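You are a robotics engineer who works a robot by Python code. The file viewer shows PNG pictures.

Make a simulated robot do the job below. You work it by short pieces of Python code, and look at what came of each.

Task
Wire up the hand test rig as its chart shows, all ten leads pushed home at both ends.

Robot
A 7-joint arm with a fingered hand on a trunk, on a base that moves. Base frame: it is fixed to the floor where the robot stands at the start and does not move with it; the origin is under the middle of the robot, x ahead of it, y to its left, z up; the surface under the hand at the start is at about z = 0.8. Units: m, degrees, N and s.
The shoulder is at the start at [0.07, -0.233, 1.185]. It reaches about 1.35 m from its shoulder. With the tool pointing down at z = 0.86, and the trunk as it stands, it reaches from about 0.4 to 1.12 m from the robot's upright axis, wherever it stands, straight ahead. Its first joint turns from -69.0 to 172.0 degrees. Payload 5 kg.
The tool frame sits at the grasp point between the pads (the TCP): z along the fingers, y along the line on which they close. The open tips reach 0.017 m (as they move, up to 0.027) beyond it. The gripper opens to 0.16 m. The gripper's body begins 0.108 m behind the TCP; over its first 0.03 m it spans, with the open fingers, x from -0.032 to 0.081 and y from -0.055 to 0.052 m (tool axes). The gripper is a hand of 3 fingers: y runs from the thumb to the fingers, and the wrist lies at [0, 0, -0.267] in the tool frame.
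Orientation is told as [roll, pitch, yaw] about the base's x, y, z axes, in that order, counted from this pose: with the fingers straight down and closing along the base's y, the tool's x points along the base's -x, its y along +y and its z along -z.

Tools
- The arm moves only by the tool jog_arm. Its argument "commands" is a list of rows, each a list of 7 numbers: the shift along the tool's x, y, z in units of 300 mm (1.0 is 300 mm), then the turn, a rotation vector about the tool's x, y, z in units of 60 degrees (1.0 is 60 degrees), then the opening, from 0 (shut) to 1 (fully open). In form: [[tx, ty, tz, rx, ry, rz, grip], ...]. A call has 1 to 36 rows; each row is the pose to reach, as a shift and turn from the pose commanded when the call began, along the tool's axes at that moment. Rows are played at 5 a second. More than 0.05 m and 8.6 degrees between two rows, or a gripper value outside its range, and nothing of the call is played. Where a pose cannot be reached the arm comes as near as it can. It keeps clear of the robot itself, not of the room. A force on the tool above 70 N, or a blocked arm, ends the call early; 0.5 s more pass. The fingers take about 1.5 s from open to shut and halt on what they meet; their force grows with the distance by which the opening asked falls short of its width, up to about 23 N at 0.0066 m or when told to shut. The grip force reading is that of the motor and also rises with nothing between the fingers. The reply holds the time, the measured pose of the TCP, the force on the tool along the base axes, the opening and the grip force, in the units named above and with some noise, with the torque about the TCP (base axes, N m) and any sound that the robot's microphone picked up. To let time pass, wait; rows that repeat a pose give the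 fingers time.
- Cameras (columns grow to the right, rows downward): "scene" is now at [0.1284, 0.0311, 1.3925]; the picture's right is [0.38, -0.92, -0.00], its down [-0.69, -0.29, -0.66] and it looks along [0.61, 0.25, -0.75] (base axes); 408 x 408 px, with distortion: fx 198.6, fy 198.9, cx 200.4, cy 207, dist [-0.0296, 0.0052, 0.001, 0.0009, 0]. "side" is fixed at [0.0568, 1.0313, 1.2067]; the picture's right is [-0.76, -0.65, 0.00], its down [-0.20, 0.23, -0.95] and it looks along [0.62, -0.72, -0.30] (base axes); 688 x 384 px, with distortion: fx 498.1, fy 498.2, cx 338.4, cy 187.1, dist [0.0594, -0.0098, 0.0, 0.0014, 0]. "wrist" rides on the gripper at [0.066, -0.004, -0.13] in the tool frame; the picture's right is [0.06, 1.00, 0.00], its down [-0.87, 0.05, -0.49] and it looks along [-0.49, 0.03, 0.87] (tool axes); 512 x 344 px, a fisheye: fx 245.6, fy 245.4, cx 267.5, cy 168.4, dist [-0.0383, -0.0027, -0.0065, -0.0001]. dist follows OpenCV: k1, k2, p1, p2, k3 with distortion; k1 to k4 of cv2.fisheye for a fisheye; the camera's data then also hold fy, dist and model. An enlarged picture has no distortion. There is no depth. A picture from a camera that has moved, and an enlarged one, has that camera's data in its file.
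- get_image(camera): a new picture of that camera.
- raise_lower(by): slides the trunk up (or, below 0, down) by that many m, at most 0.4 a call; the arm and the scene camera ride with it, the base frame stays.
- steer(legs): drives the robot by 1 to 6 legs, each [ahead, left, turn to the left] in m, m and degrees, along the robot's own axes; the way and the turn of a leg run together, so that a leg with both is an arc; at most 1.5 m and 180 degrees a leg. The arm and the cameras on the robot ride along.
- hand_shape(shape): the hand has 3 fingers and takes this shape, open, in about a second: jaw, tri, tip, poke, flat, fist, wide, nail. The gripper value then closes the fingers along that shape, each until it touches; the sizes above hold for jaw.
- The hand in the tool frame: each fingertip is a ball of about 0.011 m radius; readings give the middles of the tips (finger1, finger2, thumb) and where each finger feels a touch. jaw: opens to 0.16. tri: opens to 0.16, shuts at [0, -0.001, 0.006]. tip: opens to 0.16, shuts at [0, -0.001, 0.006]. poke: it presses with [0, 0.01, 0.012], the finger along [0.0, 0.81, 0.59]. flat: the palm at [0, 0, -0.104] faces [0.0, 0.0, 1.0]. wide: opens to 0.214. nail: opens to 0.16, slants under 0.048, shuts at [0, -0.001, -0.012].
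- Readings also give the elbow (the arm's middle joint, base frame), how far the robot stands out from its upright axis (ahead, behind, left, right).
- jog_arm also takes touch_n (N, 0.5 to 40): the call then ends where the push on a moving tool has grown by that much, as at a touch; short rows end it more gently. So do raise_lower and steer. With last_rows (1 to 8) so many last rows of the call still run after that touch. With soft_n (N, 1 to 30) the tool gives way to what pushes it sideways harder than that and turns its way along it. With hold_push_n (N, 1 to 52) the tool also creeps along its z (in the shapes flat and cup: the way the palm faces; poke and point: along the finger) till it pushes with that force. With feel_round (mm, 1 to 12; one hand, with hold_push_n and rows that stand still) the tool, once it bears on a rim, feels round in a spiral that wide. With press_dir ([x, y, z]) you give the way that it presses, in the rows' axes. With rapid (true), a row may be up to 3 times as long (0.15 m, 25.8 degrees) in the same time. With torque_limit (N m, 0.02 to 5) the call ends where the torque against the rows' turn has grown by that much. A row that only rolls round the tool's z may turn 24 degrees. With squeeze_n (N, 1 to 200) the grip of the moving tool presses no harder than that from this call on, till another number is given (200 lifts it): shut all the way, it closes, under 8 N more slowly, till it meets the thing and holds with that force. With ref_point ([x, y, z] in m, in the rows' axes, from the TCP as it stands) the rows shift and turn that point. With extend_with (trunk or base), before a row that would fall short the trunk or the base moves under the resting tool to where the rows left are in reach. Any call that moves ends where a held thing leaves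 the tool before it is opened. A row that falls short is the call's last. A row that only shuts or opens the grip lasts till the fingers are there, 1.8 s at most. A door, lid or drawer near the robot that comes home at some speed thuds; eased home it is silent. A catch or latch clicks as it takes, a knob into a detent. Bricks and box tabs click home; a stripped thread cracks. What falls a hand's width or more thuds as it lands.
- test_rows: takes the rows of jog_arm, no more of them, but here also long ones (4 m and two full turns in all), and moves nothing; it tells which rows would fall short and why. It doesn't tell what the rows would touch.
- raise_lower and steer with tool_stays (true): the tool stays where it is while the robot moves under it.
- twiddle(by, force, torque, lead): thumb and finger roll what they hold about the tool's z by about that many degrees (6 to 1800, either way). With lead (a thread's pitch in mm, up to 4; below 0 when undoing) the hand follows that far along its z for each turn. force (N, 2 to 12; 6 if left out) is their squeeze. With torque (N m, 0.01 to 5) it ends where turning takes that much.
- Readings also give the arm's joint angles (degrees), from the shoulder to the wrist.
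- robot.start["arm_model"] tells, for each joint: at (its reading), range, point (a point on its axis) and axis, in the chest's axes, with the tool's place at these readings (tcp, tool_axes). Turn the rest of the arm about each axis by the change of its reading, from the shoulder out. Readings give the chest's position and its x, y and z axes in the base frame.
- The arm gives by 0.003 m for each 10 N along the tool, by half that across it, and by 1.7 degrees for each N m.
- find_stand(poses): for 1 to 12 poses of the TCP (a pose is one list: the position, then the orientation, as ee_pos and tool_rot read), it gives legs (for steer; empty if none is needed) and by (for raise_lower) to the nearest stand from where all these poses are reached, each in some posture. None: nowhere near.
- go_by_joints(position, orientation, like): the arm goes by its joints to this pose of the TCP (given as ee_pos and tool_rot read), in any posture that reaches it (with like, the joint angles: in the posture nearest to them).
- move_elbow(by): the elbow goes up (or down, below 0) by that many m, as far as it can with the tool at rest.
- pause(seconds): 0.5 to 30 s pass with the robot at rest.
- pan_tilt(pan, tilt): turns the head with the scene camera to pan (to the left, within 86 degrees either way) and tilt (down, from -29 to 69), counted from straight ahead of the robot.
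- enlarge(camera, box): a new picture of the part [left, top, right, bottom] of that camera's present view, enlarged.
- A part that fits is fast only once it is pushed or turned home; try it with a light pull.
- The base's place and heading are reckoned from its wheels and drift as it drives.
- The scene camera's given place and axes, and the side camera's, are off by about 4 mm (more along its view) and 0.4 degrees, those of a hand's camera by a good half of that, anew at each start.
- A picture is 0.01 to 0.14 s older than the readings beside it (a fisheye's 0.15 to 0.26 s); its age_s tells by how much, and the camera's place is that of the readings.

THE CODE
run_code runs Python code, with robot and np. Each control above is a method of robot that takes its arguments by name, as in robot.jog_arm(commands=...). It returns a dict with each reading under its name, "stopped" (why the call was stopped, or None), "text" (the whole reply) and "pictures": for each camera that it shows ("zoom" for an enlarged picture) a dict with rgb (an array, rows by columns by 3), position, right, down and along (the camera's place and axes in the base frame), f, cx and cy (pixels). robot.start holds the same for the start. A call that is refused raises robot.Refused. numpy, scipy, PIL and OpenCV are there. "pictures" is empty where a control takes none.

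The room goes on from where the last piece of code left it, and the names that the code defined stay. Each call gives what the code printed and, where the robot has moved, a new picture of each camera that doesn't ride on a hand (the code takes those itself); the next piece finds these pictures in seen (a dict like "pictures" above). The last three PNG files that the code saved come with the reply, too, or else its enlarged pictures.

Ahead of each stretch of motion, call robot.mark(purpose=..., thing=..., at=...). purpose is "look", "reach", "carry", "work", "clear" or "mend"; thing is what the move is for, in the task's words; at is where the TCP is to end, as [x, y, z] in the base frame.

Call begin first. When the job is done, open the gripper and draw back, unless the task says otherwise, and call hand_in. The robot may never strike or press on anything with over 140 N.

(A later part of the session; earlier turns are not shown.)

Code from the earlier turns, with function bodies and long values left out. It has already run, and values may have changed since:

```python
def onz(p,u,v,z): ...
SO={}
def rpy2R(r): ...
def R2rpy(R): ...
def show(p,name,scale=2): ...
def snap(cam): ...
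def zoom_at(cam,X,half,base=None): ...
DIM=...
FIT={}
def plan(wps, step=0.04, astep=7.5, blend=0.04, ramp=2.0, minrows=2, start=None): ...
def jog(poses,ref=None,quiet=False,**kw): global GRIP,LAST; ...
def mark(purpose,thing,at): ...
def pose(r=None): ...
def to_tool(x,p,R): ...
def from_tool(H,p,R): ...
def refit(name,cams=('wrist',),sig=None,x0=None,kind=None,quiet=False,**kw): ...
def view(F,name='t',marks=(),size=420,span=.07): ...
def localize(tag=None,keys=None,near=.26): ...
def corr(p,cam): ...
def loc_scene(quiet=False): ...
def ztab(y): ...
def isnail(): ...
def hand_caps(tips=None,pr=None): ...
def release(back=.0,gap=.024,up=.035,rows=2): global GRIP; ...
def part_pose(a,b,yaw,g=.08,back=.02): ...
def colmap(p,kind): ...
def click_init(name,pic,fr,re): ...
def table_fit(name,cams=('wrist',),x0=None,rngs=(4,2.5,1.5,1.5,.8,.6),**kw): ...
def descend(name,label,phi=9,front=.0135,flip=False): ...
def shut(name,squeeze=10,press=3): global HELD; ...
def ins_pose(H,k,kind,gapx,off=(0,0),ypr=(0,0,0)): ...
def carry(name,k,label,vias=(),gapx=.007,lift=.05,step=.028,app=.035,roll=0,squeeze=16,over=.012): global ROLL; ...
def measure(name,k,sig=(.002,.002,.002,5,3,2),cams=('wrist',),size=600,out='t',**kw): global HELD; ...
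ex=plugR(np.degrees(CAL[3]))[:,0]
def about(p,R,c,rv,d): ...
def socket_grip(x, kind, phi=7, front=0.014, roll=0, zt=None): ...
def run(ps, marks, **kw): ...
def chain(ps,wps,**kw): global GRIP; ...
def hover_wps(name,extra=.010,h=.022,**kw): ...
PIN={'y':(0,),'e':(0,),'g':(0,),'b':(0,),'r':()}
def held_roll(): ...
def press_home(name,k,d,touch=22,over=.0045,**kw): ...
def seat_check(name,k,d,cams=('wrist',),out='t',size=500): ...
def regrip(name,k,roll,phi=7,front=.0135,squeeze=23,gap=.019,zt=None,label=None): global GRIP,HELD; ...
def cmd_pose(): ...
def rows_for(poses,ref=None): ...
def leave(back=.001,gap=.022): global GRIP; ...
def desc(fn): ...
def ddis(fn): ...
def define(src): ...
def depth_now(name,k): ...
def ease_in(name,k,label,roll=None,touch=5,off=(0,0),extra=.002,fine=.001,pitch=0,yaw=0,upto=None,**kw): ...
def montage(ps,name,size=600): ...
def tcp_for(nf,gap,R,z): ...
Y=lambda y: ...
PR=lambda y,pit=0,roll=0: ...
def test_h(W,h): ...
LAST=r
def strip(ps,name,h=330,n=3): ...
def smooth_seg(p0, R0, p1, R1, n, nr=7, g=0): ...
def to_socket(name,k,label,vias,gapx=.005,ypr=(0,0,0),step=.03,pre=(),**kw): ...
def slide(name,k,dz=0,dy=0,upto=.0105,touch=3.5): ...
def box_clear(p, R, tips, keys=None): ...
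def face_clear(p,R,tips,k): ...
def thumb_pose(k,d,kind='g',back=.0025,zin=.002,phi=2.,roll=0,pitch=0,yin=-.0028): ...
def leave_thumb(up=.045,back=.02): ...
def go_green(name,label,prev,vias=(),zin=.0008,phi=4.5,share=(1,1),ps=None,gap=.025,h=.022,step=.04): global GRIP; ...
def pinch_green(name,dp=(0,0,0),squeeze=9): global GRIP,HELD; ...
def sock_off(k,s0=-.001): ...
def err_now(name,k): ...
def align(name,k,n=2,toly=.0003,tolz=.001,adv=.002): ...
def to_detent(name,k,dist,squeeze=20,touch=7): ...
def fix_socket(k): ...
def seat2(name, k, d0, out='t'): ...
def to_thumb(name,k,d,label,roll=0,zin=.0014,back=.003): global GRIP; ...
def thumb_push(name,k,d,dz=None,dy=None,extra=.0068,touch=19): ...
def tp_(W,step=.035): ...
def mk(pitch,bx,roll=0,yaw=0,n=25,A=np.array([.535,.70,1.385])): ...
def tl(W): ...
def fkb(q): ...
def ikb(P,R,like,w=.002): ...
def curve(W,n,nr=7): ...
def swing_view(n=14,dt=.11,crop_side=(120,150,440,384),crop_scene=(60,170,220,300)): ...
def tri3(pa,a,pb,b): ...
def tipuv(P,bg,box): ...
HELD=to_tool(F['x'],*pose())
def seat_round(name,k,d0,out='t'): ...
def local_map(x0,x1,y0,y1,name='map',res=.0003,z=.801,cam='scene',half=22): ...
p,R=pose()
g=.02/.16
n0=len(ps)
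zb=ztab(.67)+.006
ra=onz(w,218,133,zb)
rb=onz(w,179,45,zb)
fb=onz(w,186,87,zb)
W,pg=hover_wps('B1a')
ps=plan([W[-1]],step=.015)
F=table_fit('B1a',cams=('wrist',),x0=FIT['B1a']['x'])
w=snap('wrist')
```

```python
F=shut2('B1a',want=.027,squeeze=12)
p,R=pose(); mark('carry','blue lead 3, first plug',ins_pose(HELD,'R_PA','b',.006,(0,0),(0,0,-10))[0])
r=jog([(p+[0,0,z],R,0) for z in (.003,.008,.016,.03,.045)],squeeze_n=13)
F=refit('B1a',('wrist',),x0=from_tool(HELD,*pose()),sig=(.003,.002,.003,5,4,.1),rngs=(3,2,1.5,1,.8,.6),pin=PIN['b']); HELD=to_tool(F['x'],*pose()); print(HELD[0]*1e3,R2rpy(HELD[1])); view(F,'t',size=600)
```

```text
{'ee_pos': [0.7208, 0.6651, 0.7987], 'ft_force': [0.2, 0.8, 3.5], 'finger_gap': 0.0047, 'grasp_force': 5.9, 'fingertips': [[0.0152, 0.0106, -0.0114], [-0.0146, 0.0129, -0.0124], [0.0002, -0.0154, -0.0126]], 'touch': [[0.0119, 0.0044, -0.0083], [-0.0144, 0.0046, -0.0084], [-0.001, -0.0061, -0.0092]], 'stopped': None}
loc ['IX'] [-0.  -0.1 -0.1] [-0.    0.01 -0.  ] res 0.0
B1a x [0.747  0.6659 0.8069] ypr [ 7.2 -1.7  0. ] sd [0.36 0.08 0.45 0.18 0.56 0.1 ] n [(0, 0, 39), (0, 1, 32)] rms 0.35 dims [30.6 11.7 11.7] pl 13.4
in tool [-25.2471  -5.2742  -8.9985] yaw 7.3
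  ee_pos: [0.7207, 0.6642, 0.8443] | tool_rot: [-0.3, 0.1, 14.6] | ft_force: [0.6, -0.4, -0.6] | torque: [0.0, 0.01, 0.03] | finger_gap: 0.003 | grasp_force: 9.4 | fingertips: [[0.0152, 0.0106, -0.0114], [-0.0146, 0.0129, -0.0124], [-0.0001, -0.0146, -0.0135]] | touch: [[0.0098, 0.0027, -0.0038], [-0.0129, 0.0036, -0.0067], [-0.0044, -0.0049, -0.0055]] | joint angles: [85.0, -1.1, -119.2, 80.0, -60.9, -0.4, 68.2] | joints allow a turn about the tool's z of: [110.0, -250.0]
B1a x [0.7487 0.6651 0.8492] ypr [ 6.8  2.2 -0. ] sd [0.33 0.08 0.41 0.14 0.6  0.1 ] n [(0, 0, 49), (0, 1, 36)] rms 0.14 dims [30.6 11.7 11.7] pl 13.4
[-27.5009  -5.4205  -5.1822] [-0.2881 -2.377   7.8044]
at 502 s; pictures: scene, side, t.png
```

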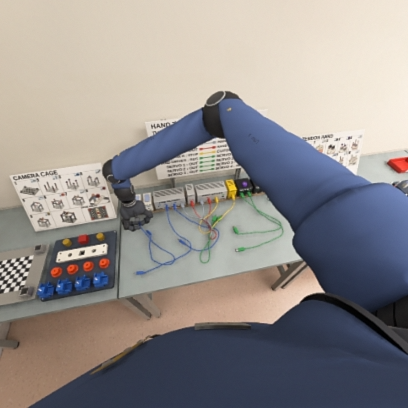

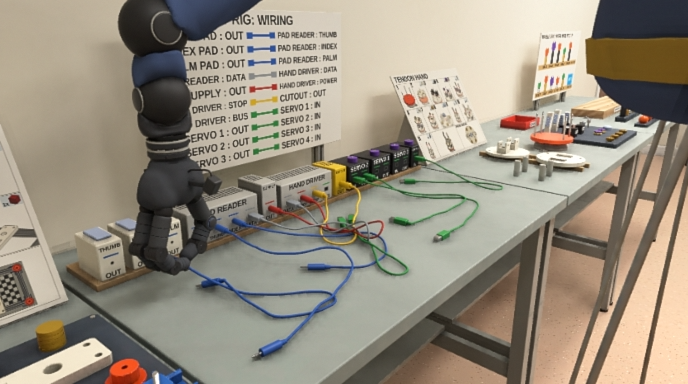

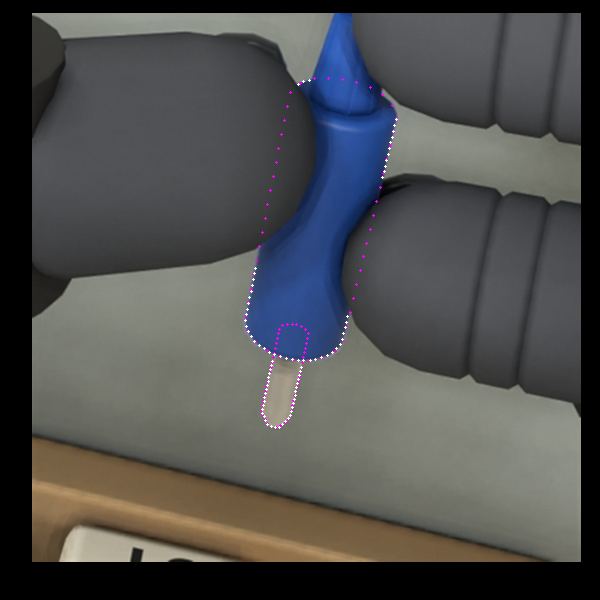

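```python
DIM['b'].update(L=.0307,w=.01187,h=.01187)
def refit_held(name,sig=(.003,.002,.003,5,4,.1),pin=None,out='t'):
    global HELD
    F=refit(name,('wrist',),x0=from_tool(HELD,*pose()),sig=sig,rngs=(2.5,2,1.5,1,.8,.6),pin=PIN['b'] if pin is None else pin,quiet=True); HELD=to_tool(F['x'],*pose()); print('held',HELD[0]*1e3,R2rpy(HELD[1]),'rms %.2f'%F['rms'],F['n']); view(F,out,size=600); return F
F=refit_held('B1a')
p,R=pose()
pi,Ri=ins_pose(HELD,'R_PA','b',-.0134,(0,0),(0,0,-11)); print(box_clear(pi,Ri,LAST['fingertips']),face_clear(pi,Ri,LAST['fingertips'],'R_PA'))
r=to_socket('B1a','R_PA','blue lead 3, first plug',[(p+[0,-.015,.045],R),([.73,.58,.90],None)],gapx=.006,ypr=(0,0,-11))
localize(near=.35); F=refit_held('B1a',sig=(.001,.001,.001,2,.7,.1),pin=()); print(tip_err('B1a','R_PA')*1e3)
```

```text
held [-28.4719  -5.3734  -4.1092] [-0.2873 -3.3702  7.7841] rms 0.15 [(0, 0, 49), (0, 1, 36)]
{'R_TH': 5.1} 4.0
  ee_pos: [0.7753, 0.5646, 0.8373] | tool_rot: [-10.6, 4.8, 7.3] | ft_force: [0.3, -0.6, 0.4] | mean force: [-0.01, 0.89, 0.07] | torque: [-0.04, 0.01, 0.01] | finger_gap: 0.0015 | grasp_force: 12.8 | fingertips: [[0.0146, 0.0097, -0.0118], [-0.0149, 0.011, -0.0117], [-0.0001, -0.0146, -0.0135]] | touch: [[0.01, 0.0031, -0.0026], [-0.0115, 0.0038, -0.006], [-0.0041, -0.0064, -0.0047]] | joint angles: [86.5, -1.6, -123.8, 71.5, -68.6, 6.9, 67.3] | joints allow a turn about the tool's z of: [110.0, -250.0]
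loc ['R_PA'] [-0.9 -0.2 -0.7] [-0.    0.06 -0.01] res 0.02
held [-28.5126  -4.9358  -3.9786] [-0.2322 -3.7721  6.8959] rms 0.36 [(0, 0, 42)]
[-7.171   1.5601 -0.4744]
at 504 s; pictures: scene, side, t.png
```

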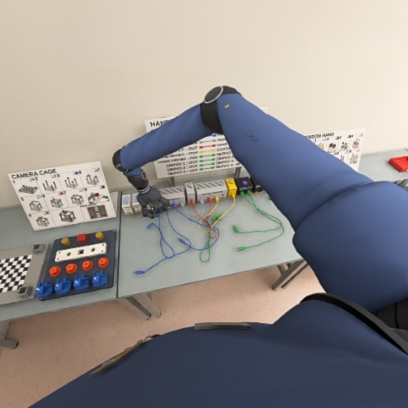

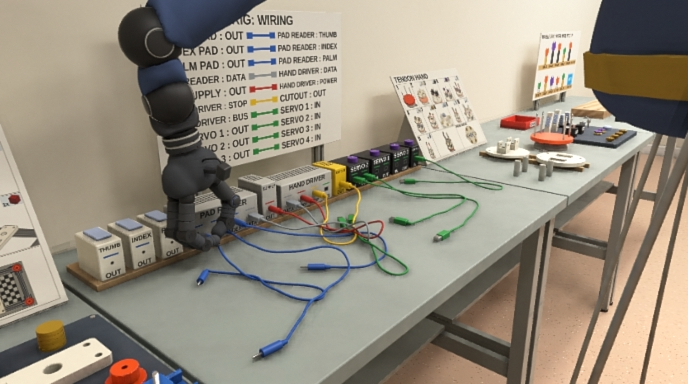

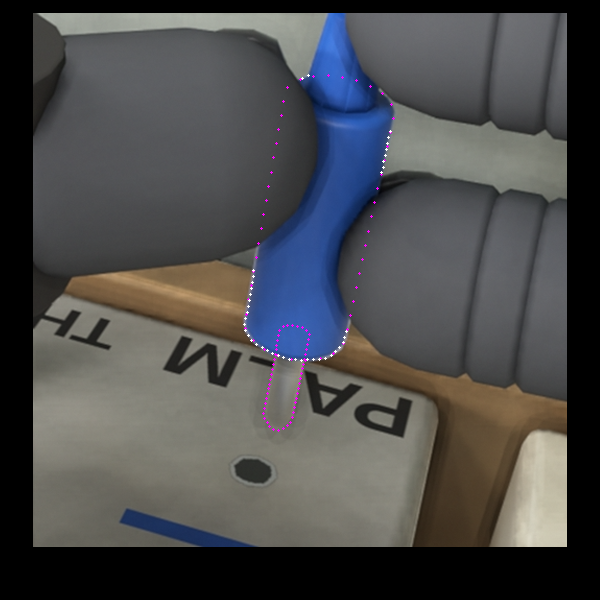

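```python
def close_in(name,k,zaim=0.,gap=.0025,toly=.0007,tolz=.0008,tries=2):
    for i in range(tries):
        e=tip_err(name,k)-[0,0,zaim]; p,R=pose(); adv=max(0,-e[0]-gap) if i==0 else min(.001,max(0,-e[0]-.001))
        q=p+[adv,-e[1],-e[2]]; jog([(p+[adv*.4,-e[1],-e[2]],R,0),(q,R,0),(q,R,0)],quiet=True)
        localize(near=.3); e=tip_err(name,k)-[0,0,zaim]; print('tip',e*1e3)
        if abs(e[1])<toly and abs(e[2])<tolz: return True
    return False
def peek(k,half=16): P=zoom_at('wrist',SO[k]-ex*.004,half); show(P,'w',1)
mark('work','blue lead 3, first plug',ins_pose(HELD,'R_PA','b',-.0134,(0,0),(0,0,-11))[0])
if close_in('B1a','R_PA',zaim=.0003):
    d=slide('B1a','R_PA',upto=.009,touch=4); localize(near=.3); print(tip_err('B1a','R_PA')*1e3)
peek('R_PA')
```

```text
loc ['R_PA'] [-0.3  1.1 -0.3] [0.04 0.02 0.03] res 0.02
tip [-0.3594  0.1047 -2.1616]
no sockets seen
tip [-0.8496 -1.3931  1.1029]
at 505 s; pictures: scene, side, w.png
```

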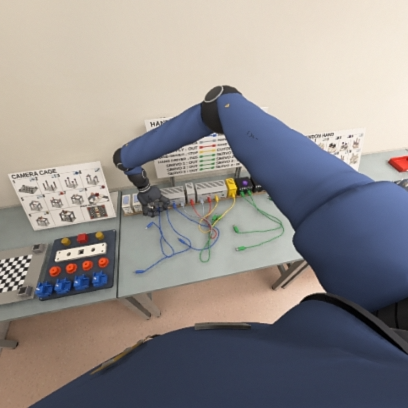

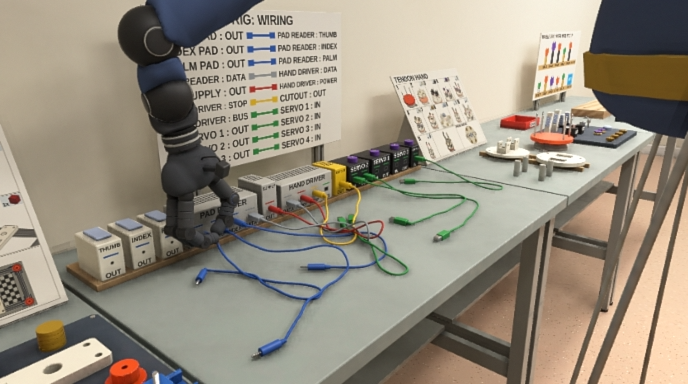

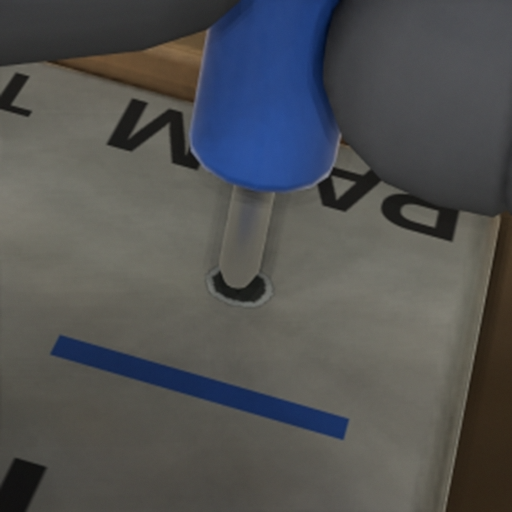

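```python
print(LAST['ft_force'])
d=slide('B1a','R_PA',dz=-.0008,upto=.009,touch=4); peek('R_PA')
```

```text
[-0.5, 0.7, 0.2]
  ee_pos: [0.7882, 0.5611, 0.8377] | tool_rot: [-10.6, 4.7, 7.3] | ft_force: [1.5, 0.3, -0.5] | torque: [0.01, 0.0, 0.0] | finger_gap: 0.0013 | grasp_force: 12.8 | fingertips: [[0.0148, 0.0105, -0.0118], [-0.0155, 0.0117, -0.0112], [-0.0001, -0.0146, -0.0135]] | touch: [[0.0103, 0.0025, -0.0034], [-0.0119, 0.004, -0.0067], [-0.0042, -0.0049, -0.0052]] | joint angles: [86.4, -1.9, -123.9, 69.5, -68.6, 7.6, 65.7] | joints allow a turn about the tool's z of: [110.0, -250.0] | stopped in row 6: the force on the tool changed by as much as was asked; the commanded pose now lies on the row's line, as far along as the tool got
depth by pose 6.4
at 507 s; pictures: scene, side, w.png
```

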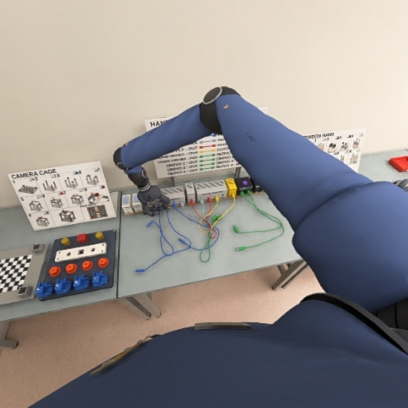

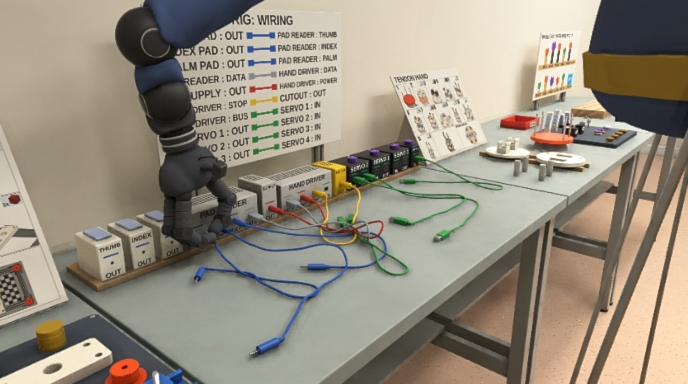

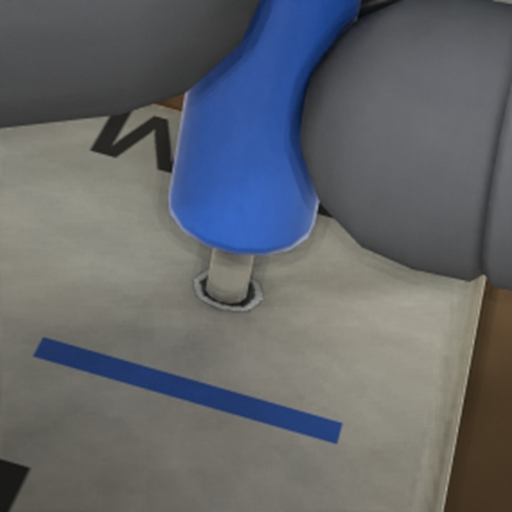

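```python
ok=press('B1a','R_PA',.0055,over=.007); print(ok)
d=seat_round('B1a','R_PA',.0134 if ok else .010)
```

```text
ee_pos: [0.7969, 0.5622, 0.8363] | tool_rot: [-10.7, 4.9, 7.3] | ft_force: [-15.9, -1.6, -1.9] | torque: [-0.01, -0.06, -0.06] | finger_gap: 0.0 | grasp_force: 23.2 | fingertips: [[0.0143, 0.0103, -0.0113], [-0.0154, 0.0107, -0.011], [-0.0001, -0.0146, -0.0135]] | touch: [[0.0112, 0.0029, -0.0037], [-0.013, 0.0038, -0.0052], [-0.0038, -0.0054, -0.0048]] | joint angles: [86.0, -2.5, -124.1, 67.1, -68.8, 8.5, 64.1] | joints allow a turn about the tool's z of: [110.0, -250.0] | heard: snap
True
loc ['TH'] [-0.7 -0.2 -0.7] [-0.05  0.05  0.03] res 0.02
depth 14.8 off [ 1.365  -0.0787 -0.0439] in tool [-27.6404  -5.0257  -4.6207] rear [ 2.782  -1.4619 -2.5553] ypr [ 1.5836 -0.0173 -0.0001] rms 0.14 [(0, 0, 33)]
at 509 s; pictures: scene, side, t.png
```

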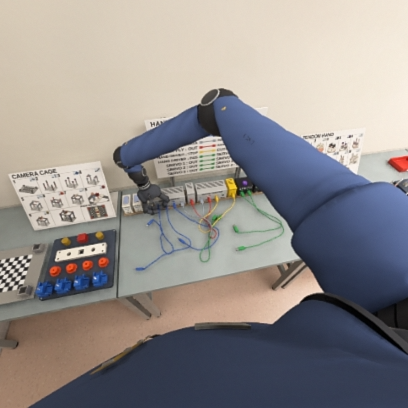

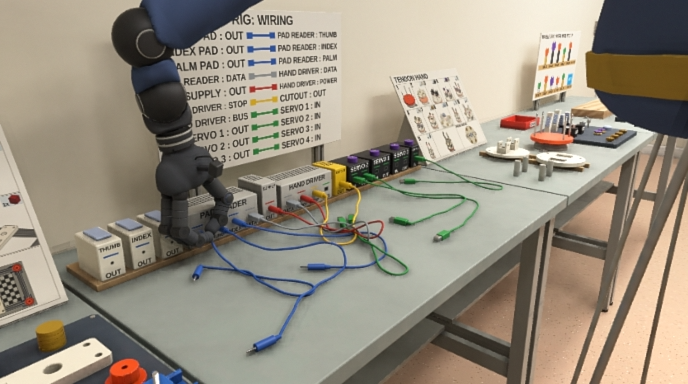

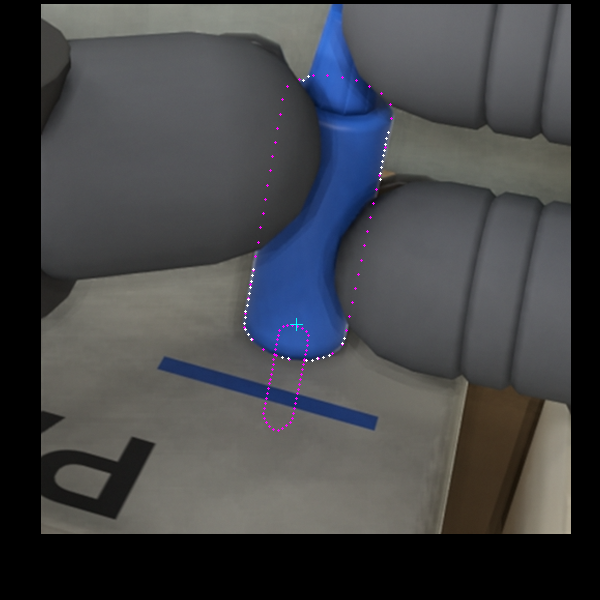

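```python
loc_scene()
local_map(.44,.80,.40,.78,res=.00035)
w=snap('wrist'); show(w,'w',2)
```

```text
scene loc 3 [-0.2 -0.   0.2] [ 0.   -0.01 -0.03] res 0.11
at 509 s; pictures: map.png, w.png
```

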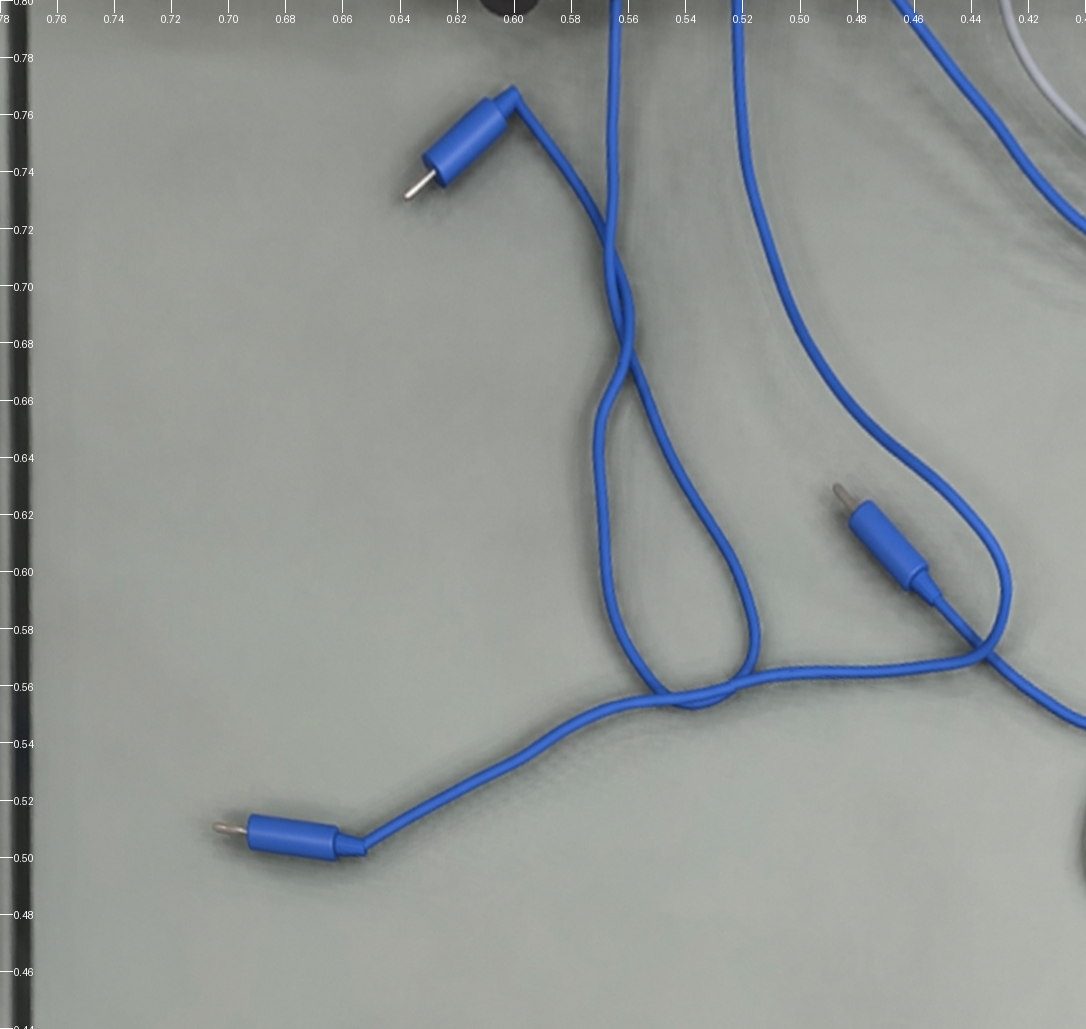

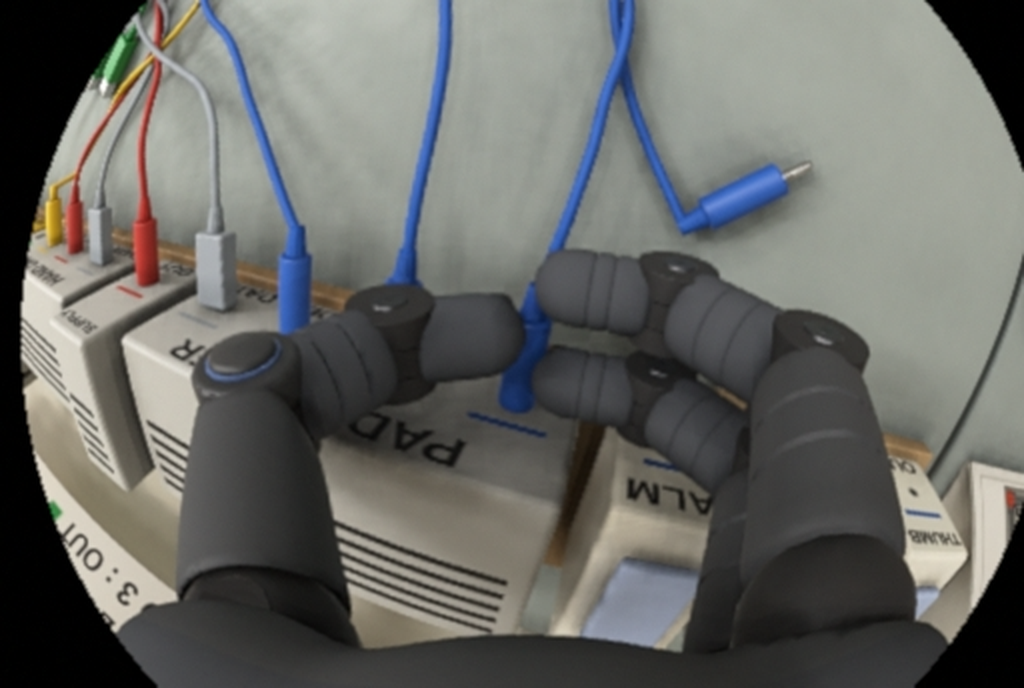

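```python
localize(near=.35)
FIT['B1b']={'x':np.array([.7375,.627,.8054,135,0,0.])}
F=table_fit('B1b',cams=('wrist','scene'),x0=FIT['B1b']['x']); view(F,'t2',size=450)
ps,p1,R1=release(gap=.012,up=.035,back=.02); n0=len(ps)
W,pg=hover_wps('B1b'); print(pg,R2rpy(W[0][1]))
ps=chain(ps,[(p1,R1,W[0][2]),(np.array([.725,.595,.885]),Y(70),W[0][2]),(W[0][0]+[-.012,-.003,.02],Y(R2rpy(W[0][1])[2]-12),W[0][2])]+W,blend=.02,astep=8.3); ps+=[ps[-1]]
print(len(ps))
def hand_maxx(ps,tips):
    o=[]
    for p,R,g in ps:
        m=-1
        for a,b,r in hand_caps(tips,(p,R)):
            Q=a+np.linspace(0,1,8)[:,None]*(b-a); k=Q[:,2]-r<.895
            if k.any(): m=max(m,(Q[k,0]+r).max())
        o.append(round(float(m),3))
    return o
print(hand_maxx(ps,nail_tips(.018))); print(robot.test_rows(commands=rows_for(ps))['text'].split('fingertips')[0])
```

```text
loc ['TH'] [-0.7 -0.2 -0.7] [-0.05  0.05  0.03] res 0.02
B1b x [0.7366 0.6273 0.8058] ypr [133.2  -0.    0. ] sd [0.04 0.07 0.16 0.15 0.1  0.2 ] n [(0, 0, 108), (1, 0, 103)] rms 0.34 dims [30.7 11.9 11.9] pl 13.4
[0.7549 0.6088 0.7993] [  0.       0.     142.2466]
25
[0.825, 0.824, 0.823, 0.821, 0.814, 0.801, 0.8, 0.799, 0.798, 0.796, 0.794, 0.791, 0.785, 0.788, 0.791, 0.797, 0.802, 0.803, 0.805, 0.803, 0.804, 0.81, 0.811, 0.811, 0.811]
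every row is in reach
at 509 s; pictures: scene, side, t2.png
```

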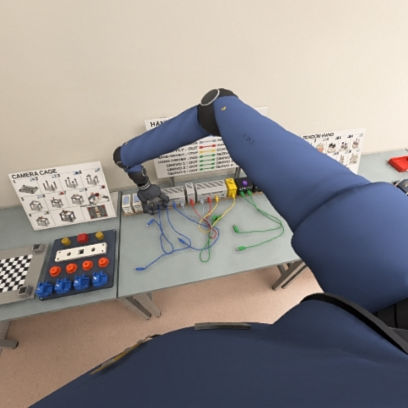

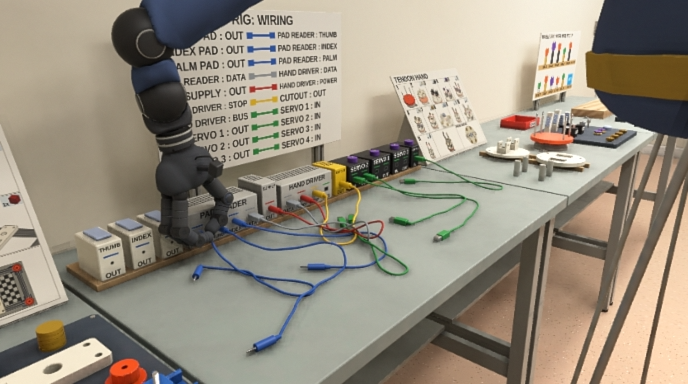

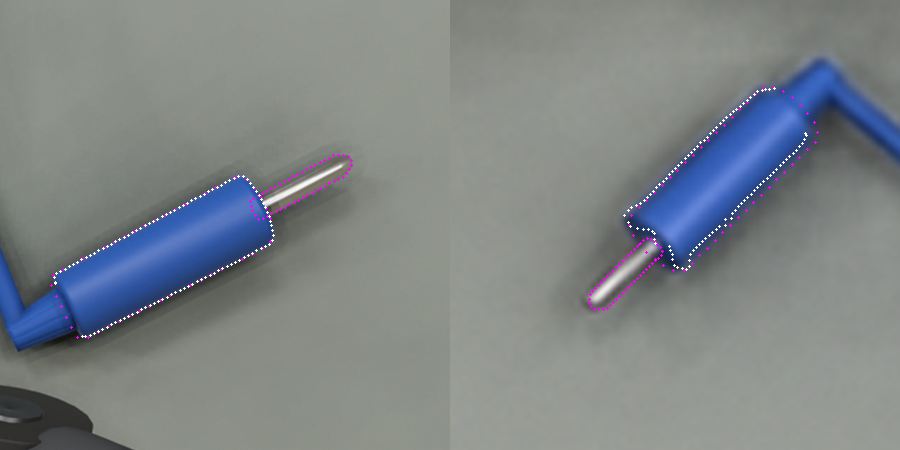

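```python
r=run(ps,{0:('clear','blue lead 3, first plug',p1),n0:('reach','blue lead 3, second plug',pg)}); GRIP=W[-1][2]
localize(near=.35); F=table_fit('B1b',cams=('wrist',),x0=FIT['B1b']['x']); print(to_tool(F['x'],*pose())[0]*1e3)
w=snap('wrist'); show(w,'w',2)
```

```text
at [0.7574, 0.6093, 0.822] [-0.3, 0.2, 142.0] [-0.7, 0.6, -0.1] [89.1, 0.6, -127.5, 80.4, -52.7, 4.2, -60.0] [[0.0154, 0.0201, -0.0114], [-0.0147, 0.0204, -0.0115], [-0.0001, -0.0206, -0.0121]]
no sockets seen
B1b x [0.7409 0.6293 0.8052] ypr [133.5  -0.    0. ] sd [0.11 0.09 0.19 0.16 0.1  0.2 ] n [(0, 0, 63)] rms 0.10 dims [30.7 11.9 11.9] pl 13.4
[-25.4185  -7.8225  16.3094]
at 515 s; pictures: scene, side, w.png
```

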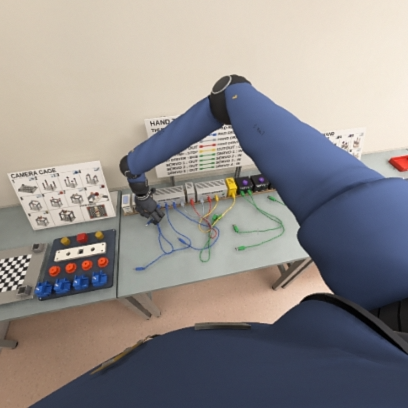

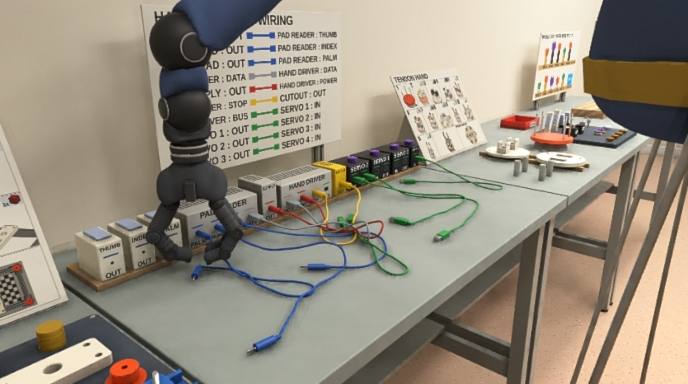

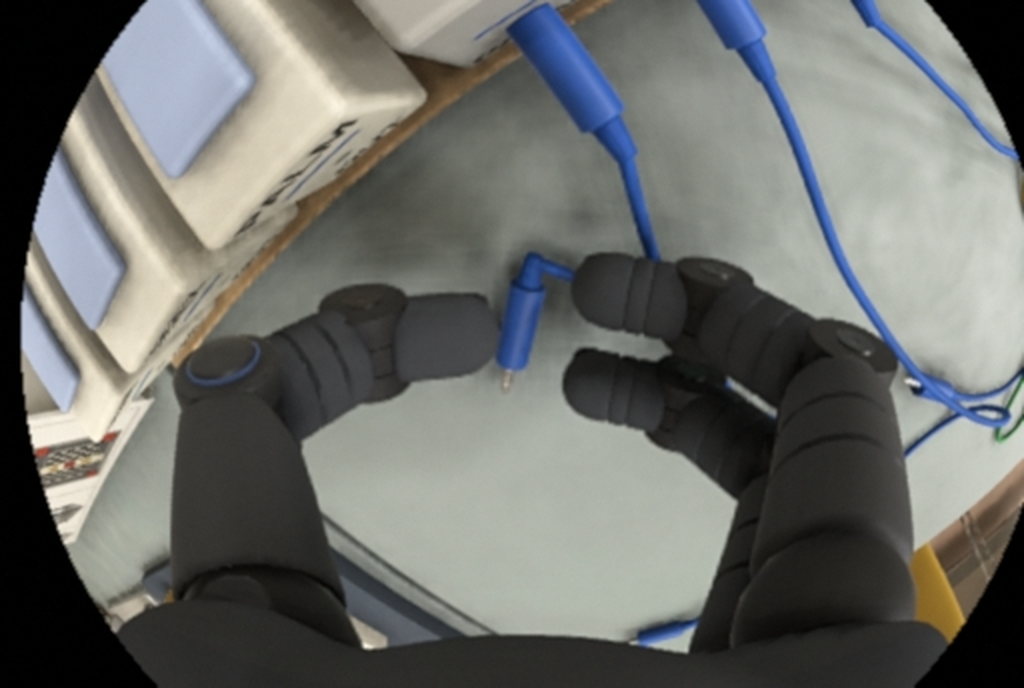

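```python
x0=descend('B1b','blue lead 3, second plug')
localize(near=.35); F=table_fit('B1b',cams=('wrist',),x0=FIT['B1b']['x']); print(to_tool(F['x'],*pose())[0]*1e3)
P=zoom_at('wrist',pose()[0],70); show(P,'w',1.3)
```

```text
down [-0.1  0.1 -0.8] [0.0, 0.5, 0.9] None True
no sockets seen
B1b x [0.7439 0.6332 0.8054] ypr [133.8   0.   -0. ] sd [0.12 0.1  0.18 0.15 0.1  0.2 ] n [(0, 0, 73)] rms 0.25 dims [30.7 11.9 11.9] pl 13.4
[-25.6574  -8.3805  -6.8669]
at 517 s; pictures: scene, side, w.png
```

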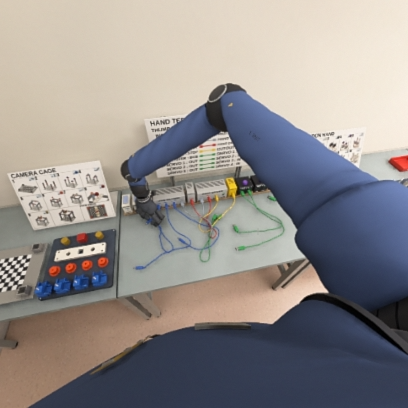

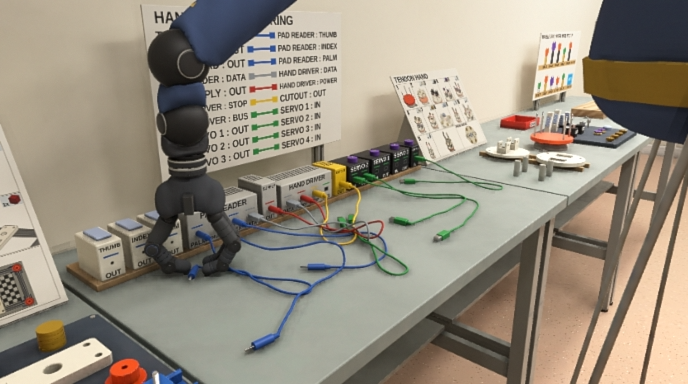

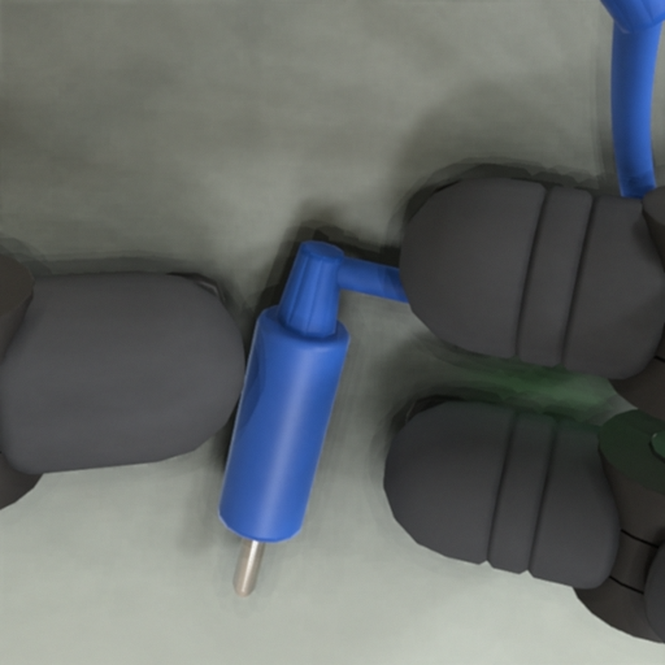

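```python
F=shut2('B1b',want=.0275,squeeze=12)
print(LAST['fingertips'])
```

```text
{'ee_pos': [0.7615, 0.611, 0.7988], 'ft_force': [0.4, -0.5, 4.1], 'finger_gap': 0.0076, 'grasp_force': 4.1, 'fingertips': [[0.0154, 0.0072, -0.0109], [-0.0151, 0.0154, -0.0116], [-0.0003, -0.0199, -0.013]], 'touch': [[0.0145, 0.0068, -0.0001], [-0.0176, 0.0065, -0.0086], [0.0019, -0.0105, -0.0075]], 'stopped': None}
no sockets seen
B1b x [0.7404 0.6316 0.8059] ypr [143.6  -0.1  -0. ] sd [0.93 0.63 1.88 0.44 1.49 0.1 ] n [(0, 0, 5)] rms 0.19 dims [30.7 11.9 11.9] pl 13.4
in tool [-29.6577  -4.0943  -7.1743] yaw -1.1
[[0.0154, 0.0072, -0.0109], [-0.0151, 0.0154, -0.0116], [-0.0003, -0.0199, -0.013]]
at 519 s; pictures: scene, side, t.png
```

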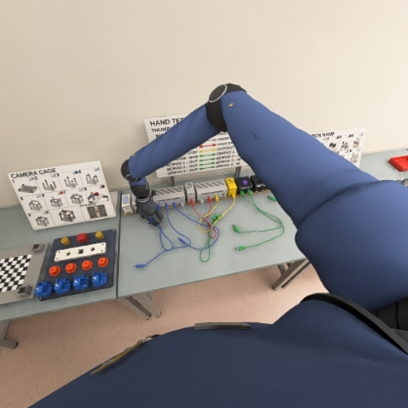

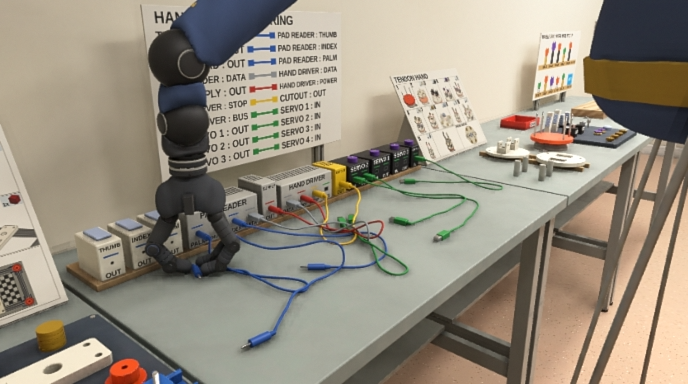

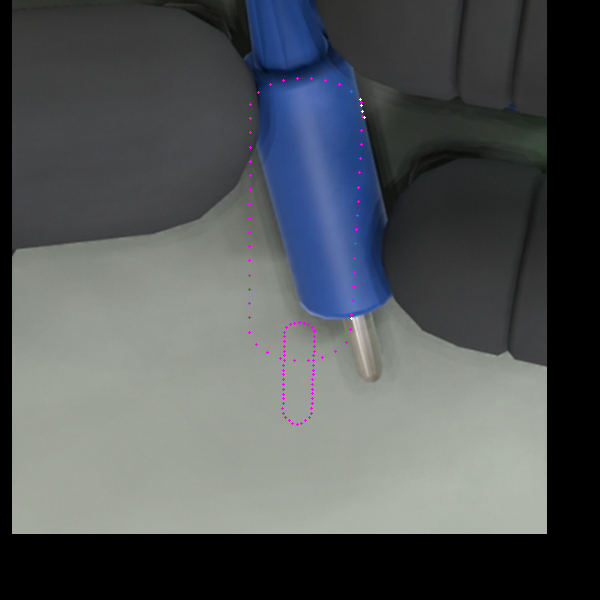

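```python
p,R=pose(); mark('carry','blue lead 3, second plug',p+[0,0,.012])
r=jog([(p+[0,0,z],R,0) for z in (.0015,.003,.0045,.006,.009,.012,.012)],squeeze_n=13)
P=zoom_at('wrist',pose()[0],60); show(P,'w',1.3)
```

```text
ee_pos: [0.761, 0.61, 0.8112] | tool_rot: [-0.2, 0.0, 142.3] | ft_force: [-1.0, -0.3, -0.8] | torque: [0.02, -0.01, 0.01] | finger_gap: 0.0016 | grasp_force: 12.8 | fingertips: [[0.0147, 0.0058, -0.0114], [-0.0149, 0.0131, -0.0123], [0.0005, -0.0156, -0.0124]] | touch: [[0.0131, -0.0009, -0.0058], [-0.0175, 0.0049, -0.0068], [0.0018, -0.0075, -0.0059]] | joint angles: [88.1, 0.1, -127.7, 78.6, -52.4, 4.6, -61.4] | joints allow a turn about the tool's z of: [250.0, -120.0]
at 521 s; pictures: scene, side, w.png
```

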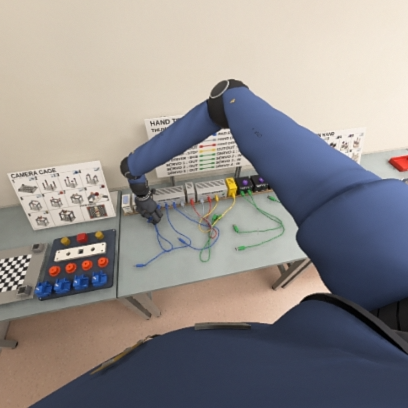

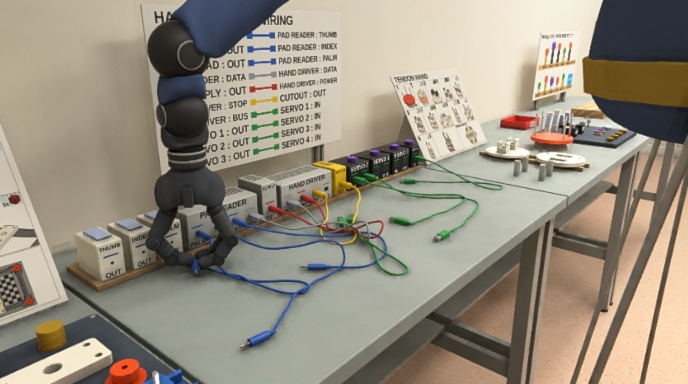

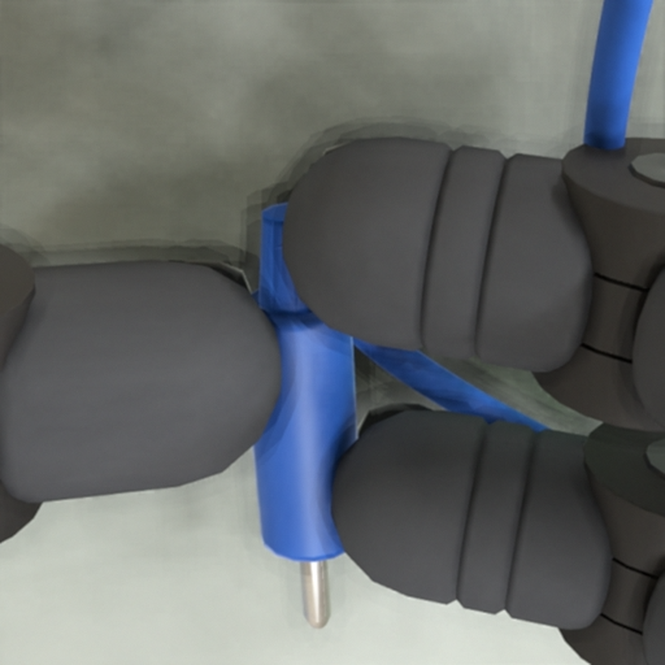

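```python
HELD=(np.array([-.025,-.001,-.004]),rpy2R([0,0,-6]))
F=refit_held('B1b',sig=(.003,.003,.002,6,4,.1))
p,R=pose()
pi,Ri=ins_pose(HELD,'PA','b',-.007,(0,0),(0,0,-4)); print(R2rpy(Ri),box_clear(pi,Ri,LAST['fingertips']),face_clear(pi,Ri,LAST['fingertips'],'PA'))
pi,Ri=ins_pose(HELD,'PA','b',.007,(0,0),(0,0,-4))
ps=plan([(p+[-.004,0,.02],R,0),(np.array([.725,.615,.87]),Y(100),0),(np.array([.72,.62,.885]),Y(40),0),(pi+[-.035,0,.025],Ri,0),(pi+[-.012,0,.003],Ri,0),(pi,Ri,0)],step=.03,astep=8.3,blend=.015); ps+=[ps[-1]]*2
print(len(ps),hand_maxx(ps,LAST['fingertips'])); print(robot.test_rows(commands=rows_for(ps))['text'].split('fingertips')[0])
```

```text
held [-24.9705  -0.7778  -4.1273] [ 0.0017 -1.2508 -6.3152] rms 0.24 [(0, 0, 41), (0, 1, 36)]
[-4.112   0.8007 -6.1149] {'R_PA': 6.3} -4.6
25 [0.812, 0.81, 0.81, 0.809, 0.807, 0.797, 0.79, 0.787, 0.786, 0.781, 0.778, 0.775, 0.768, 0.764, 0.76, 0.761, 0.759, 0.758, 0.762, 0.773, 0.792, 0.808, 0.815, 0.815, 0.815]
every row is in reach
at 521 s; pictures: scene, side, t.png
```

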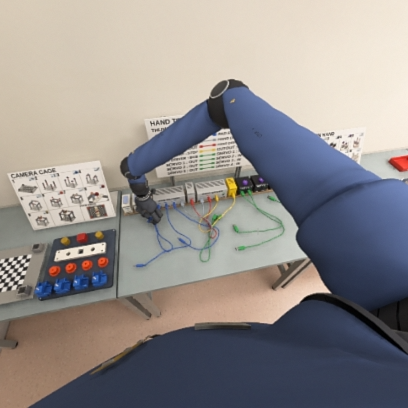

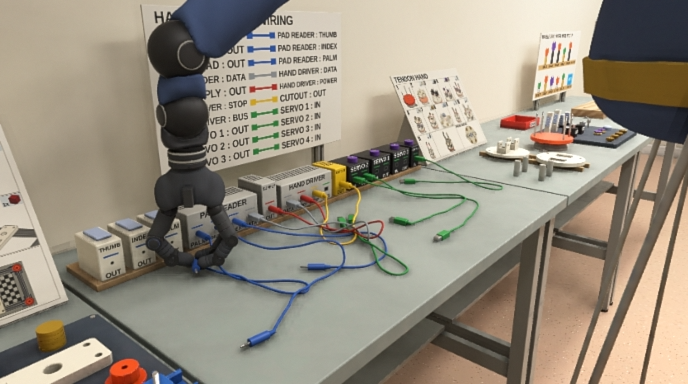

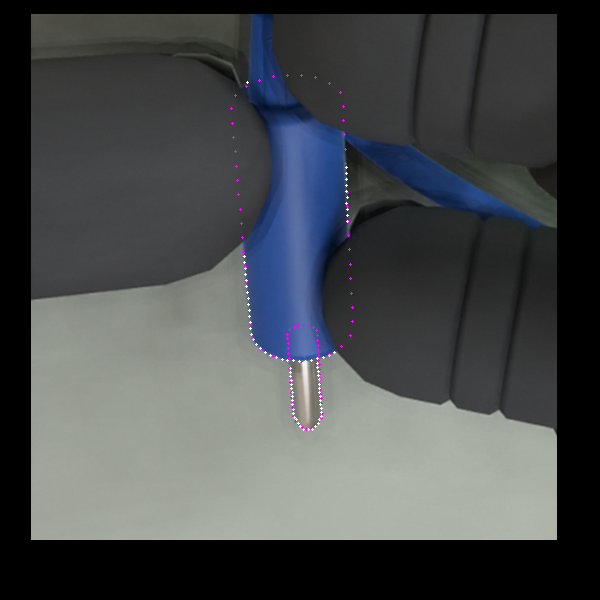

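```python
ps=plan([(p+[-.004,0,.02],R,0),(np.array([.725,.615,.87]),Y(100),0),(np.array([.72,.62,.885]),Y(40),0),(pi+[-.03,0,.02],rpy2R([-4,0,2]),0)],step=.03,astep=8.3,blend=.015); ps+=[ps[-1]]
mark('carry','blue lead 3, second plug',pi); r=jog(ps,squeeze_n=16)
localize(near=.35); F=refit_held('B1b',sig=(.003,.003,.002,8,4,.1))
w=snap('wrist'); show(w,'w',2)
```

```text
ee_pos: [0.7477, 0.6188, 0.8547] | tool_rot: [-3.9, 0.2, 2.0] | ft_force: [0.6, -0.1, 0.1] | torque: [-0.01, 0.03, 0.01] | finger_gap: 0.0 | grasp_force: 15.7 | fingertips: [[0.0147, 0.0058, -0.0114], [-0.0155, 0.0122, -0.0125], [-0.0002, -0.0148, -0.0133]] | touch: [[0.0122, -0.0015, -0.0049], [-0.0167, 0.004, -0.0067], [0.0018, -0.0078, -0.0048]] | joint angles: [81.3, 3.0, -109.6, 77.8, -72.4, -5.6, 74.1] | joints allow a turn about the tool's z of: [100.0, -260.0]
loc ['PA'] [-0.   0.4 -0. ] [0.02 0.   0.02] res 0.01
held [-25.0902  -1.6108  -4.2397] [-0.0156 -3.4827 -4.8693] rms 0.24 [(0, 0, 37), (0, 1, 35)]
at 525 s; pictures: scene, side, t.png, w.png
```

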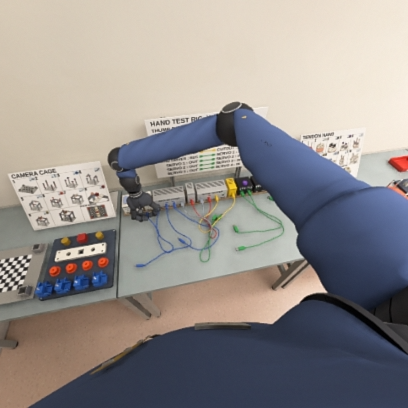

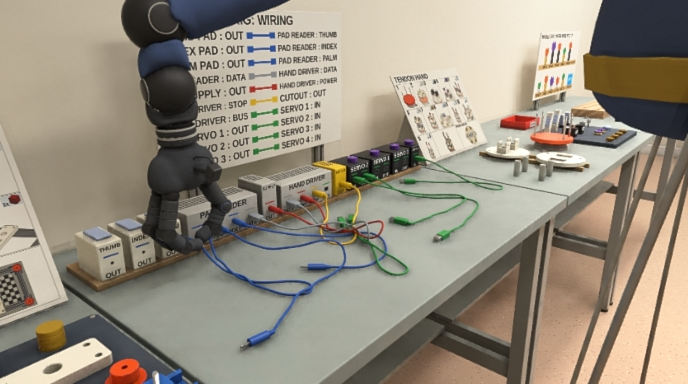

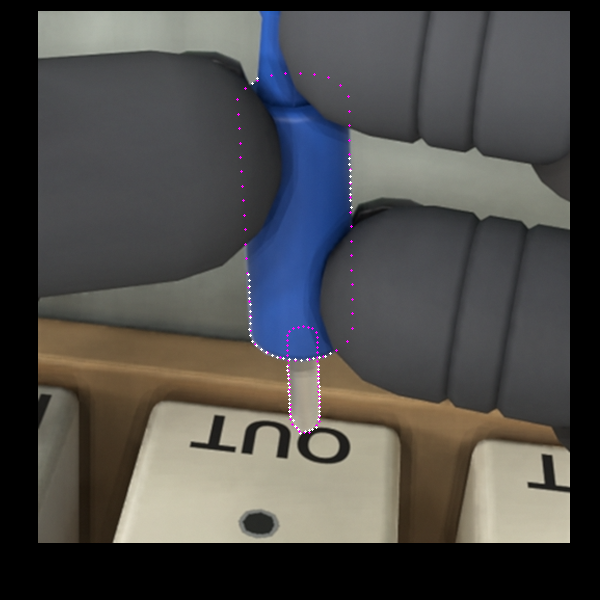

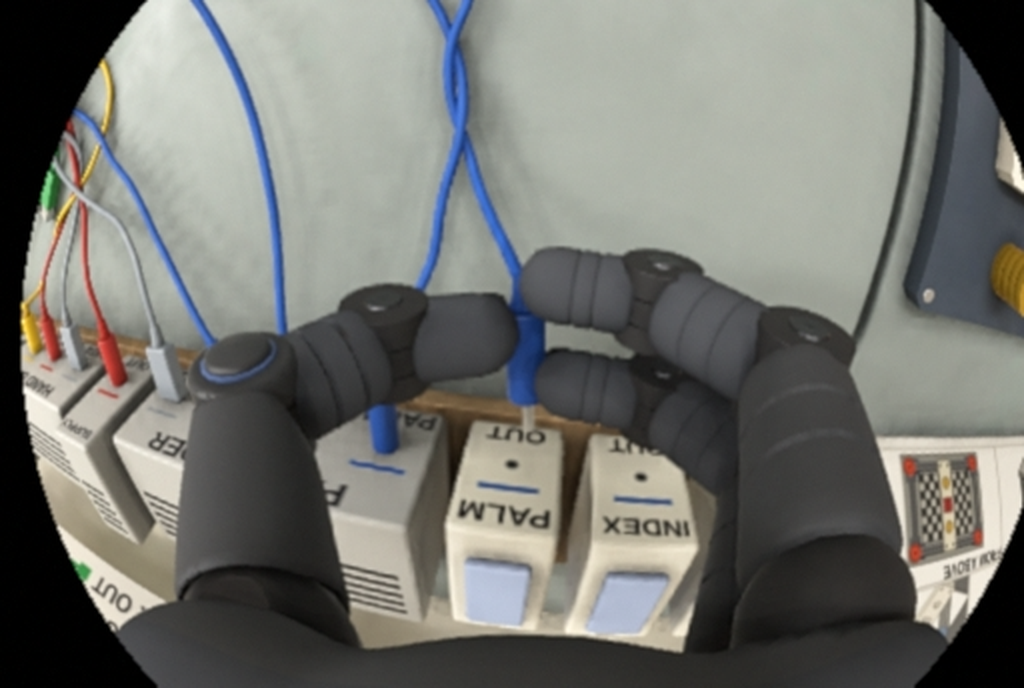

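```python
YPR=(3.5,3.5,-4)
for dep in (.005,.007):
    pi,Ri=ins_pose(HELD,'PA','b',-dep,(0,0),YPR); print(R2rpy(Ri),box_clear(pi,Ri,LAST['fingertips']),face_clear(pi,Ri,LAST['fingertips'],'PA'))
pi,Ri=ins_pose(HELD,'PA','b',.006,(0,0),YPR)
ps=plan([(pi+[-.008,0,.002],Ri,0),(pi,Ri,0)],step=.012,blend=.005); ps+=[ps[-1]]*2; r=jog(ps,quiet=True)
localize(near=.35); F=refit_held('B1b',sig=(.001,.001,.001,2,.7,.1)); print(tip_err('B1b','PA')*1e3,FIT['B1b']['x'])
```

```text
[-3.9915 -0.3657 -1.3285] {'R_PA': 4.4} 2.4
[-3.9915 -0.3657 -1.3285] {'R_PA': 4.0} 0.4
loc ['PA'] [ 0.1 -0.7  0.1] [-0.03 -0.01 -0.03] res 0.01
held [-25.1352  -1.5974  -4.1782] [-0.0129 -2.9362 -5.0488] rms 0.32 [(0, 0, 37), (0, 1, 34)]
[-7.216   0.2311 -0.7194] [ 0.8031  0.6145  0.8379  4.0326  2.9671 -4.0457]
at 527 s; pictures: scene, side, t.png
```

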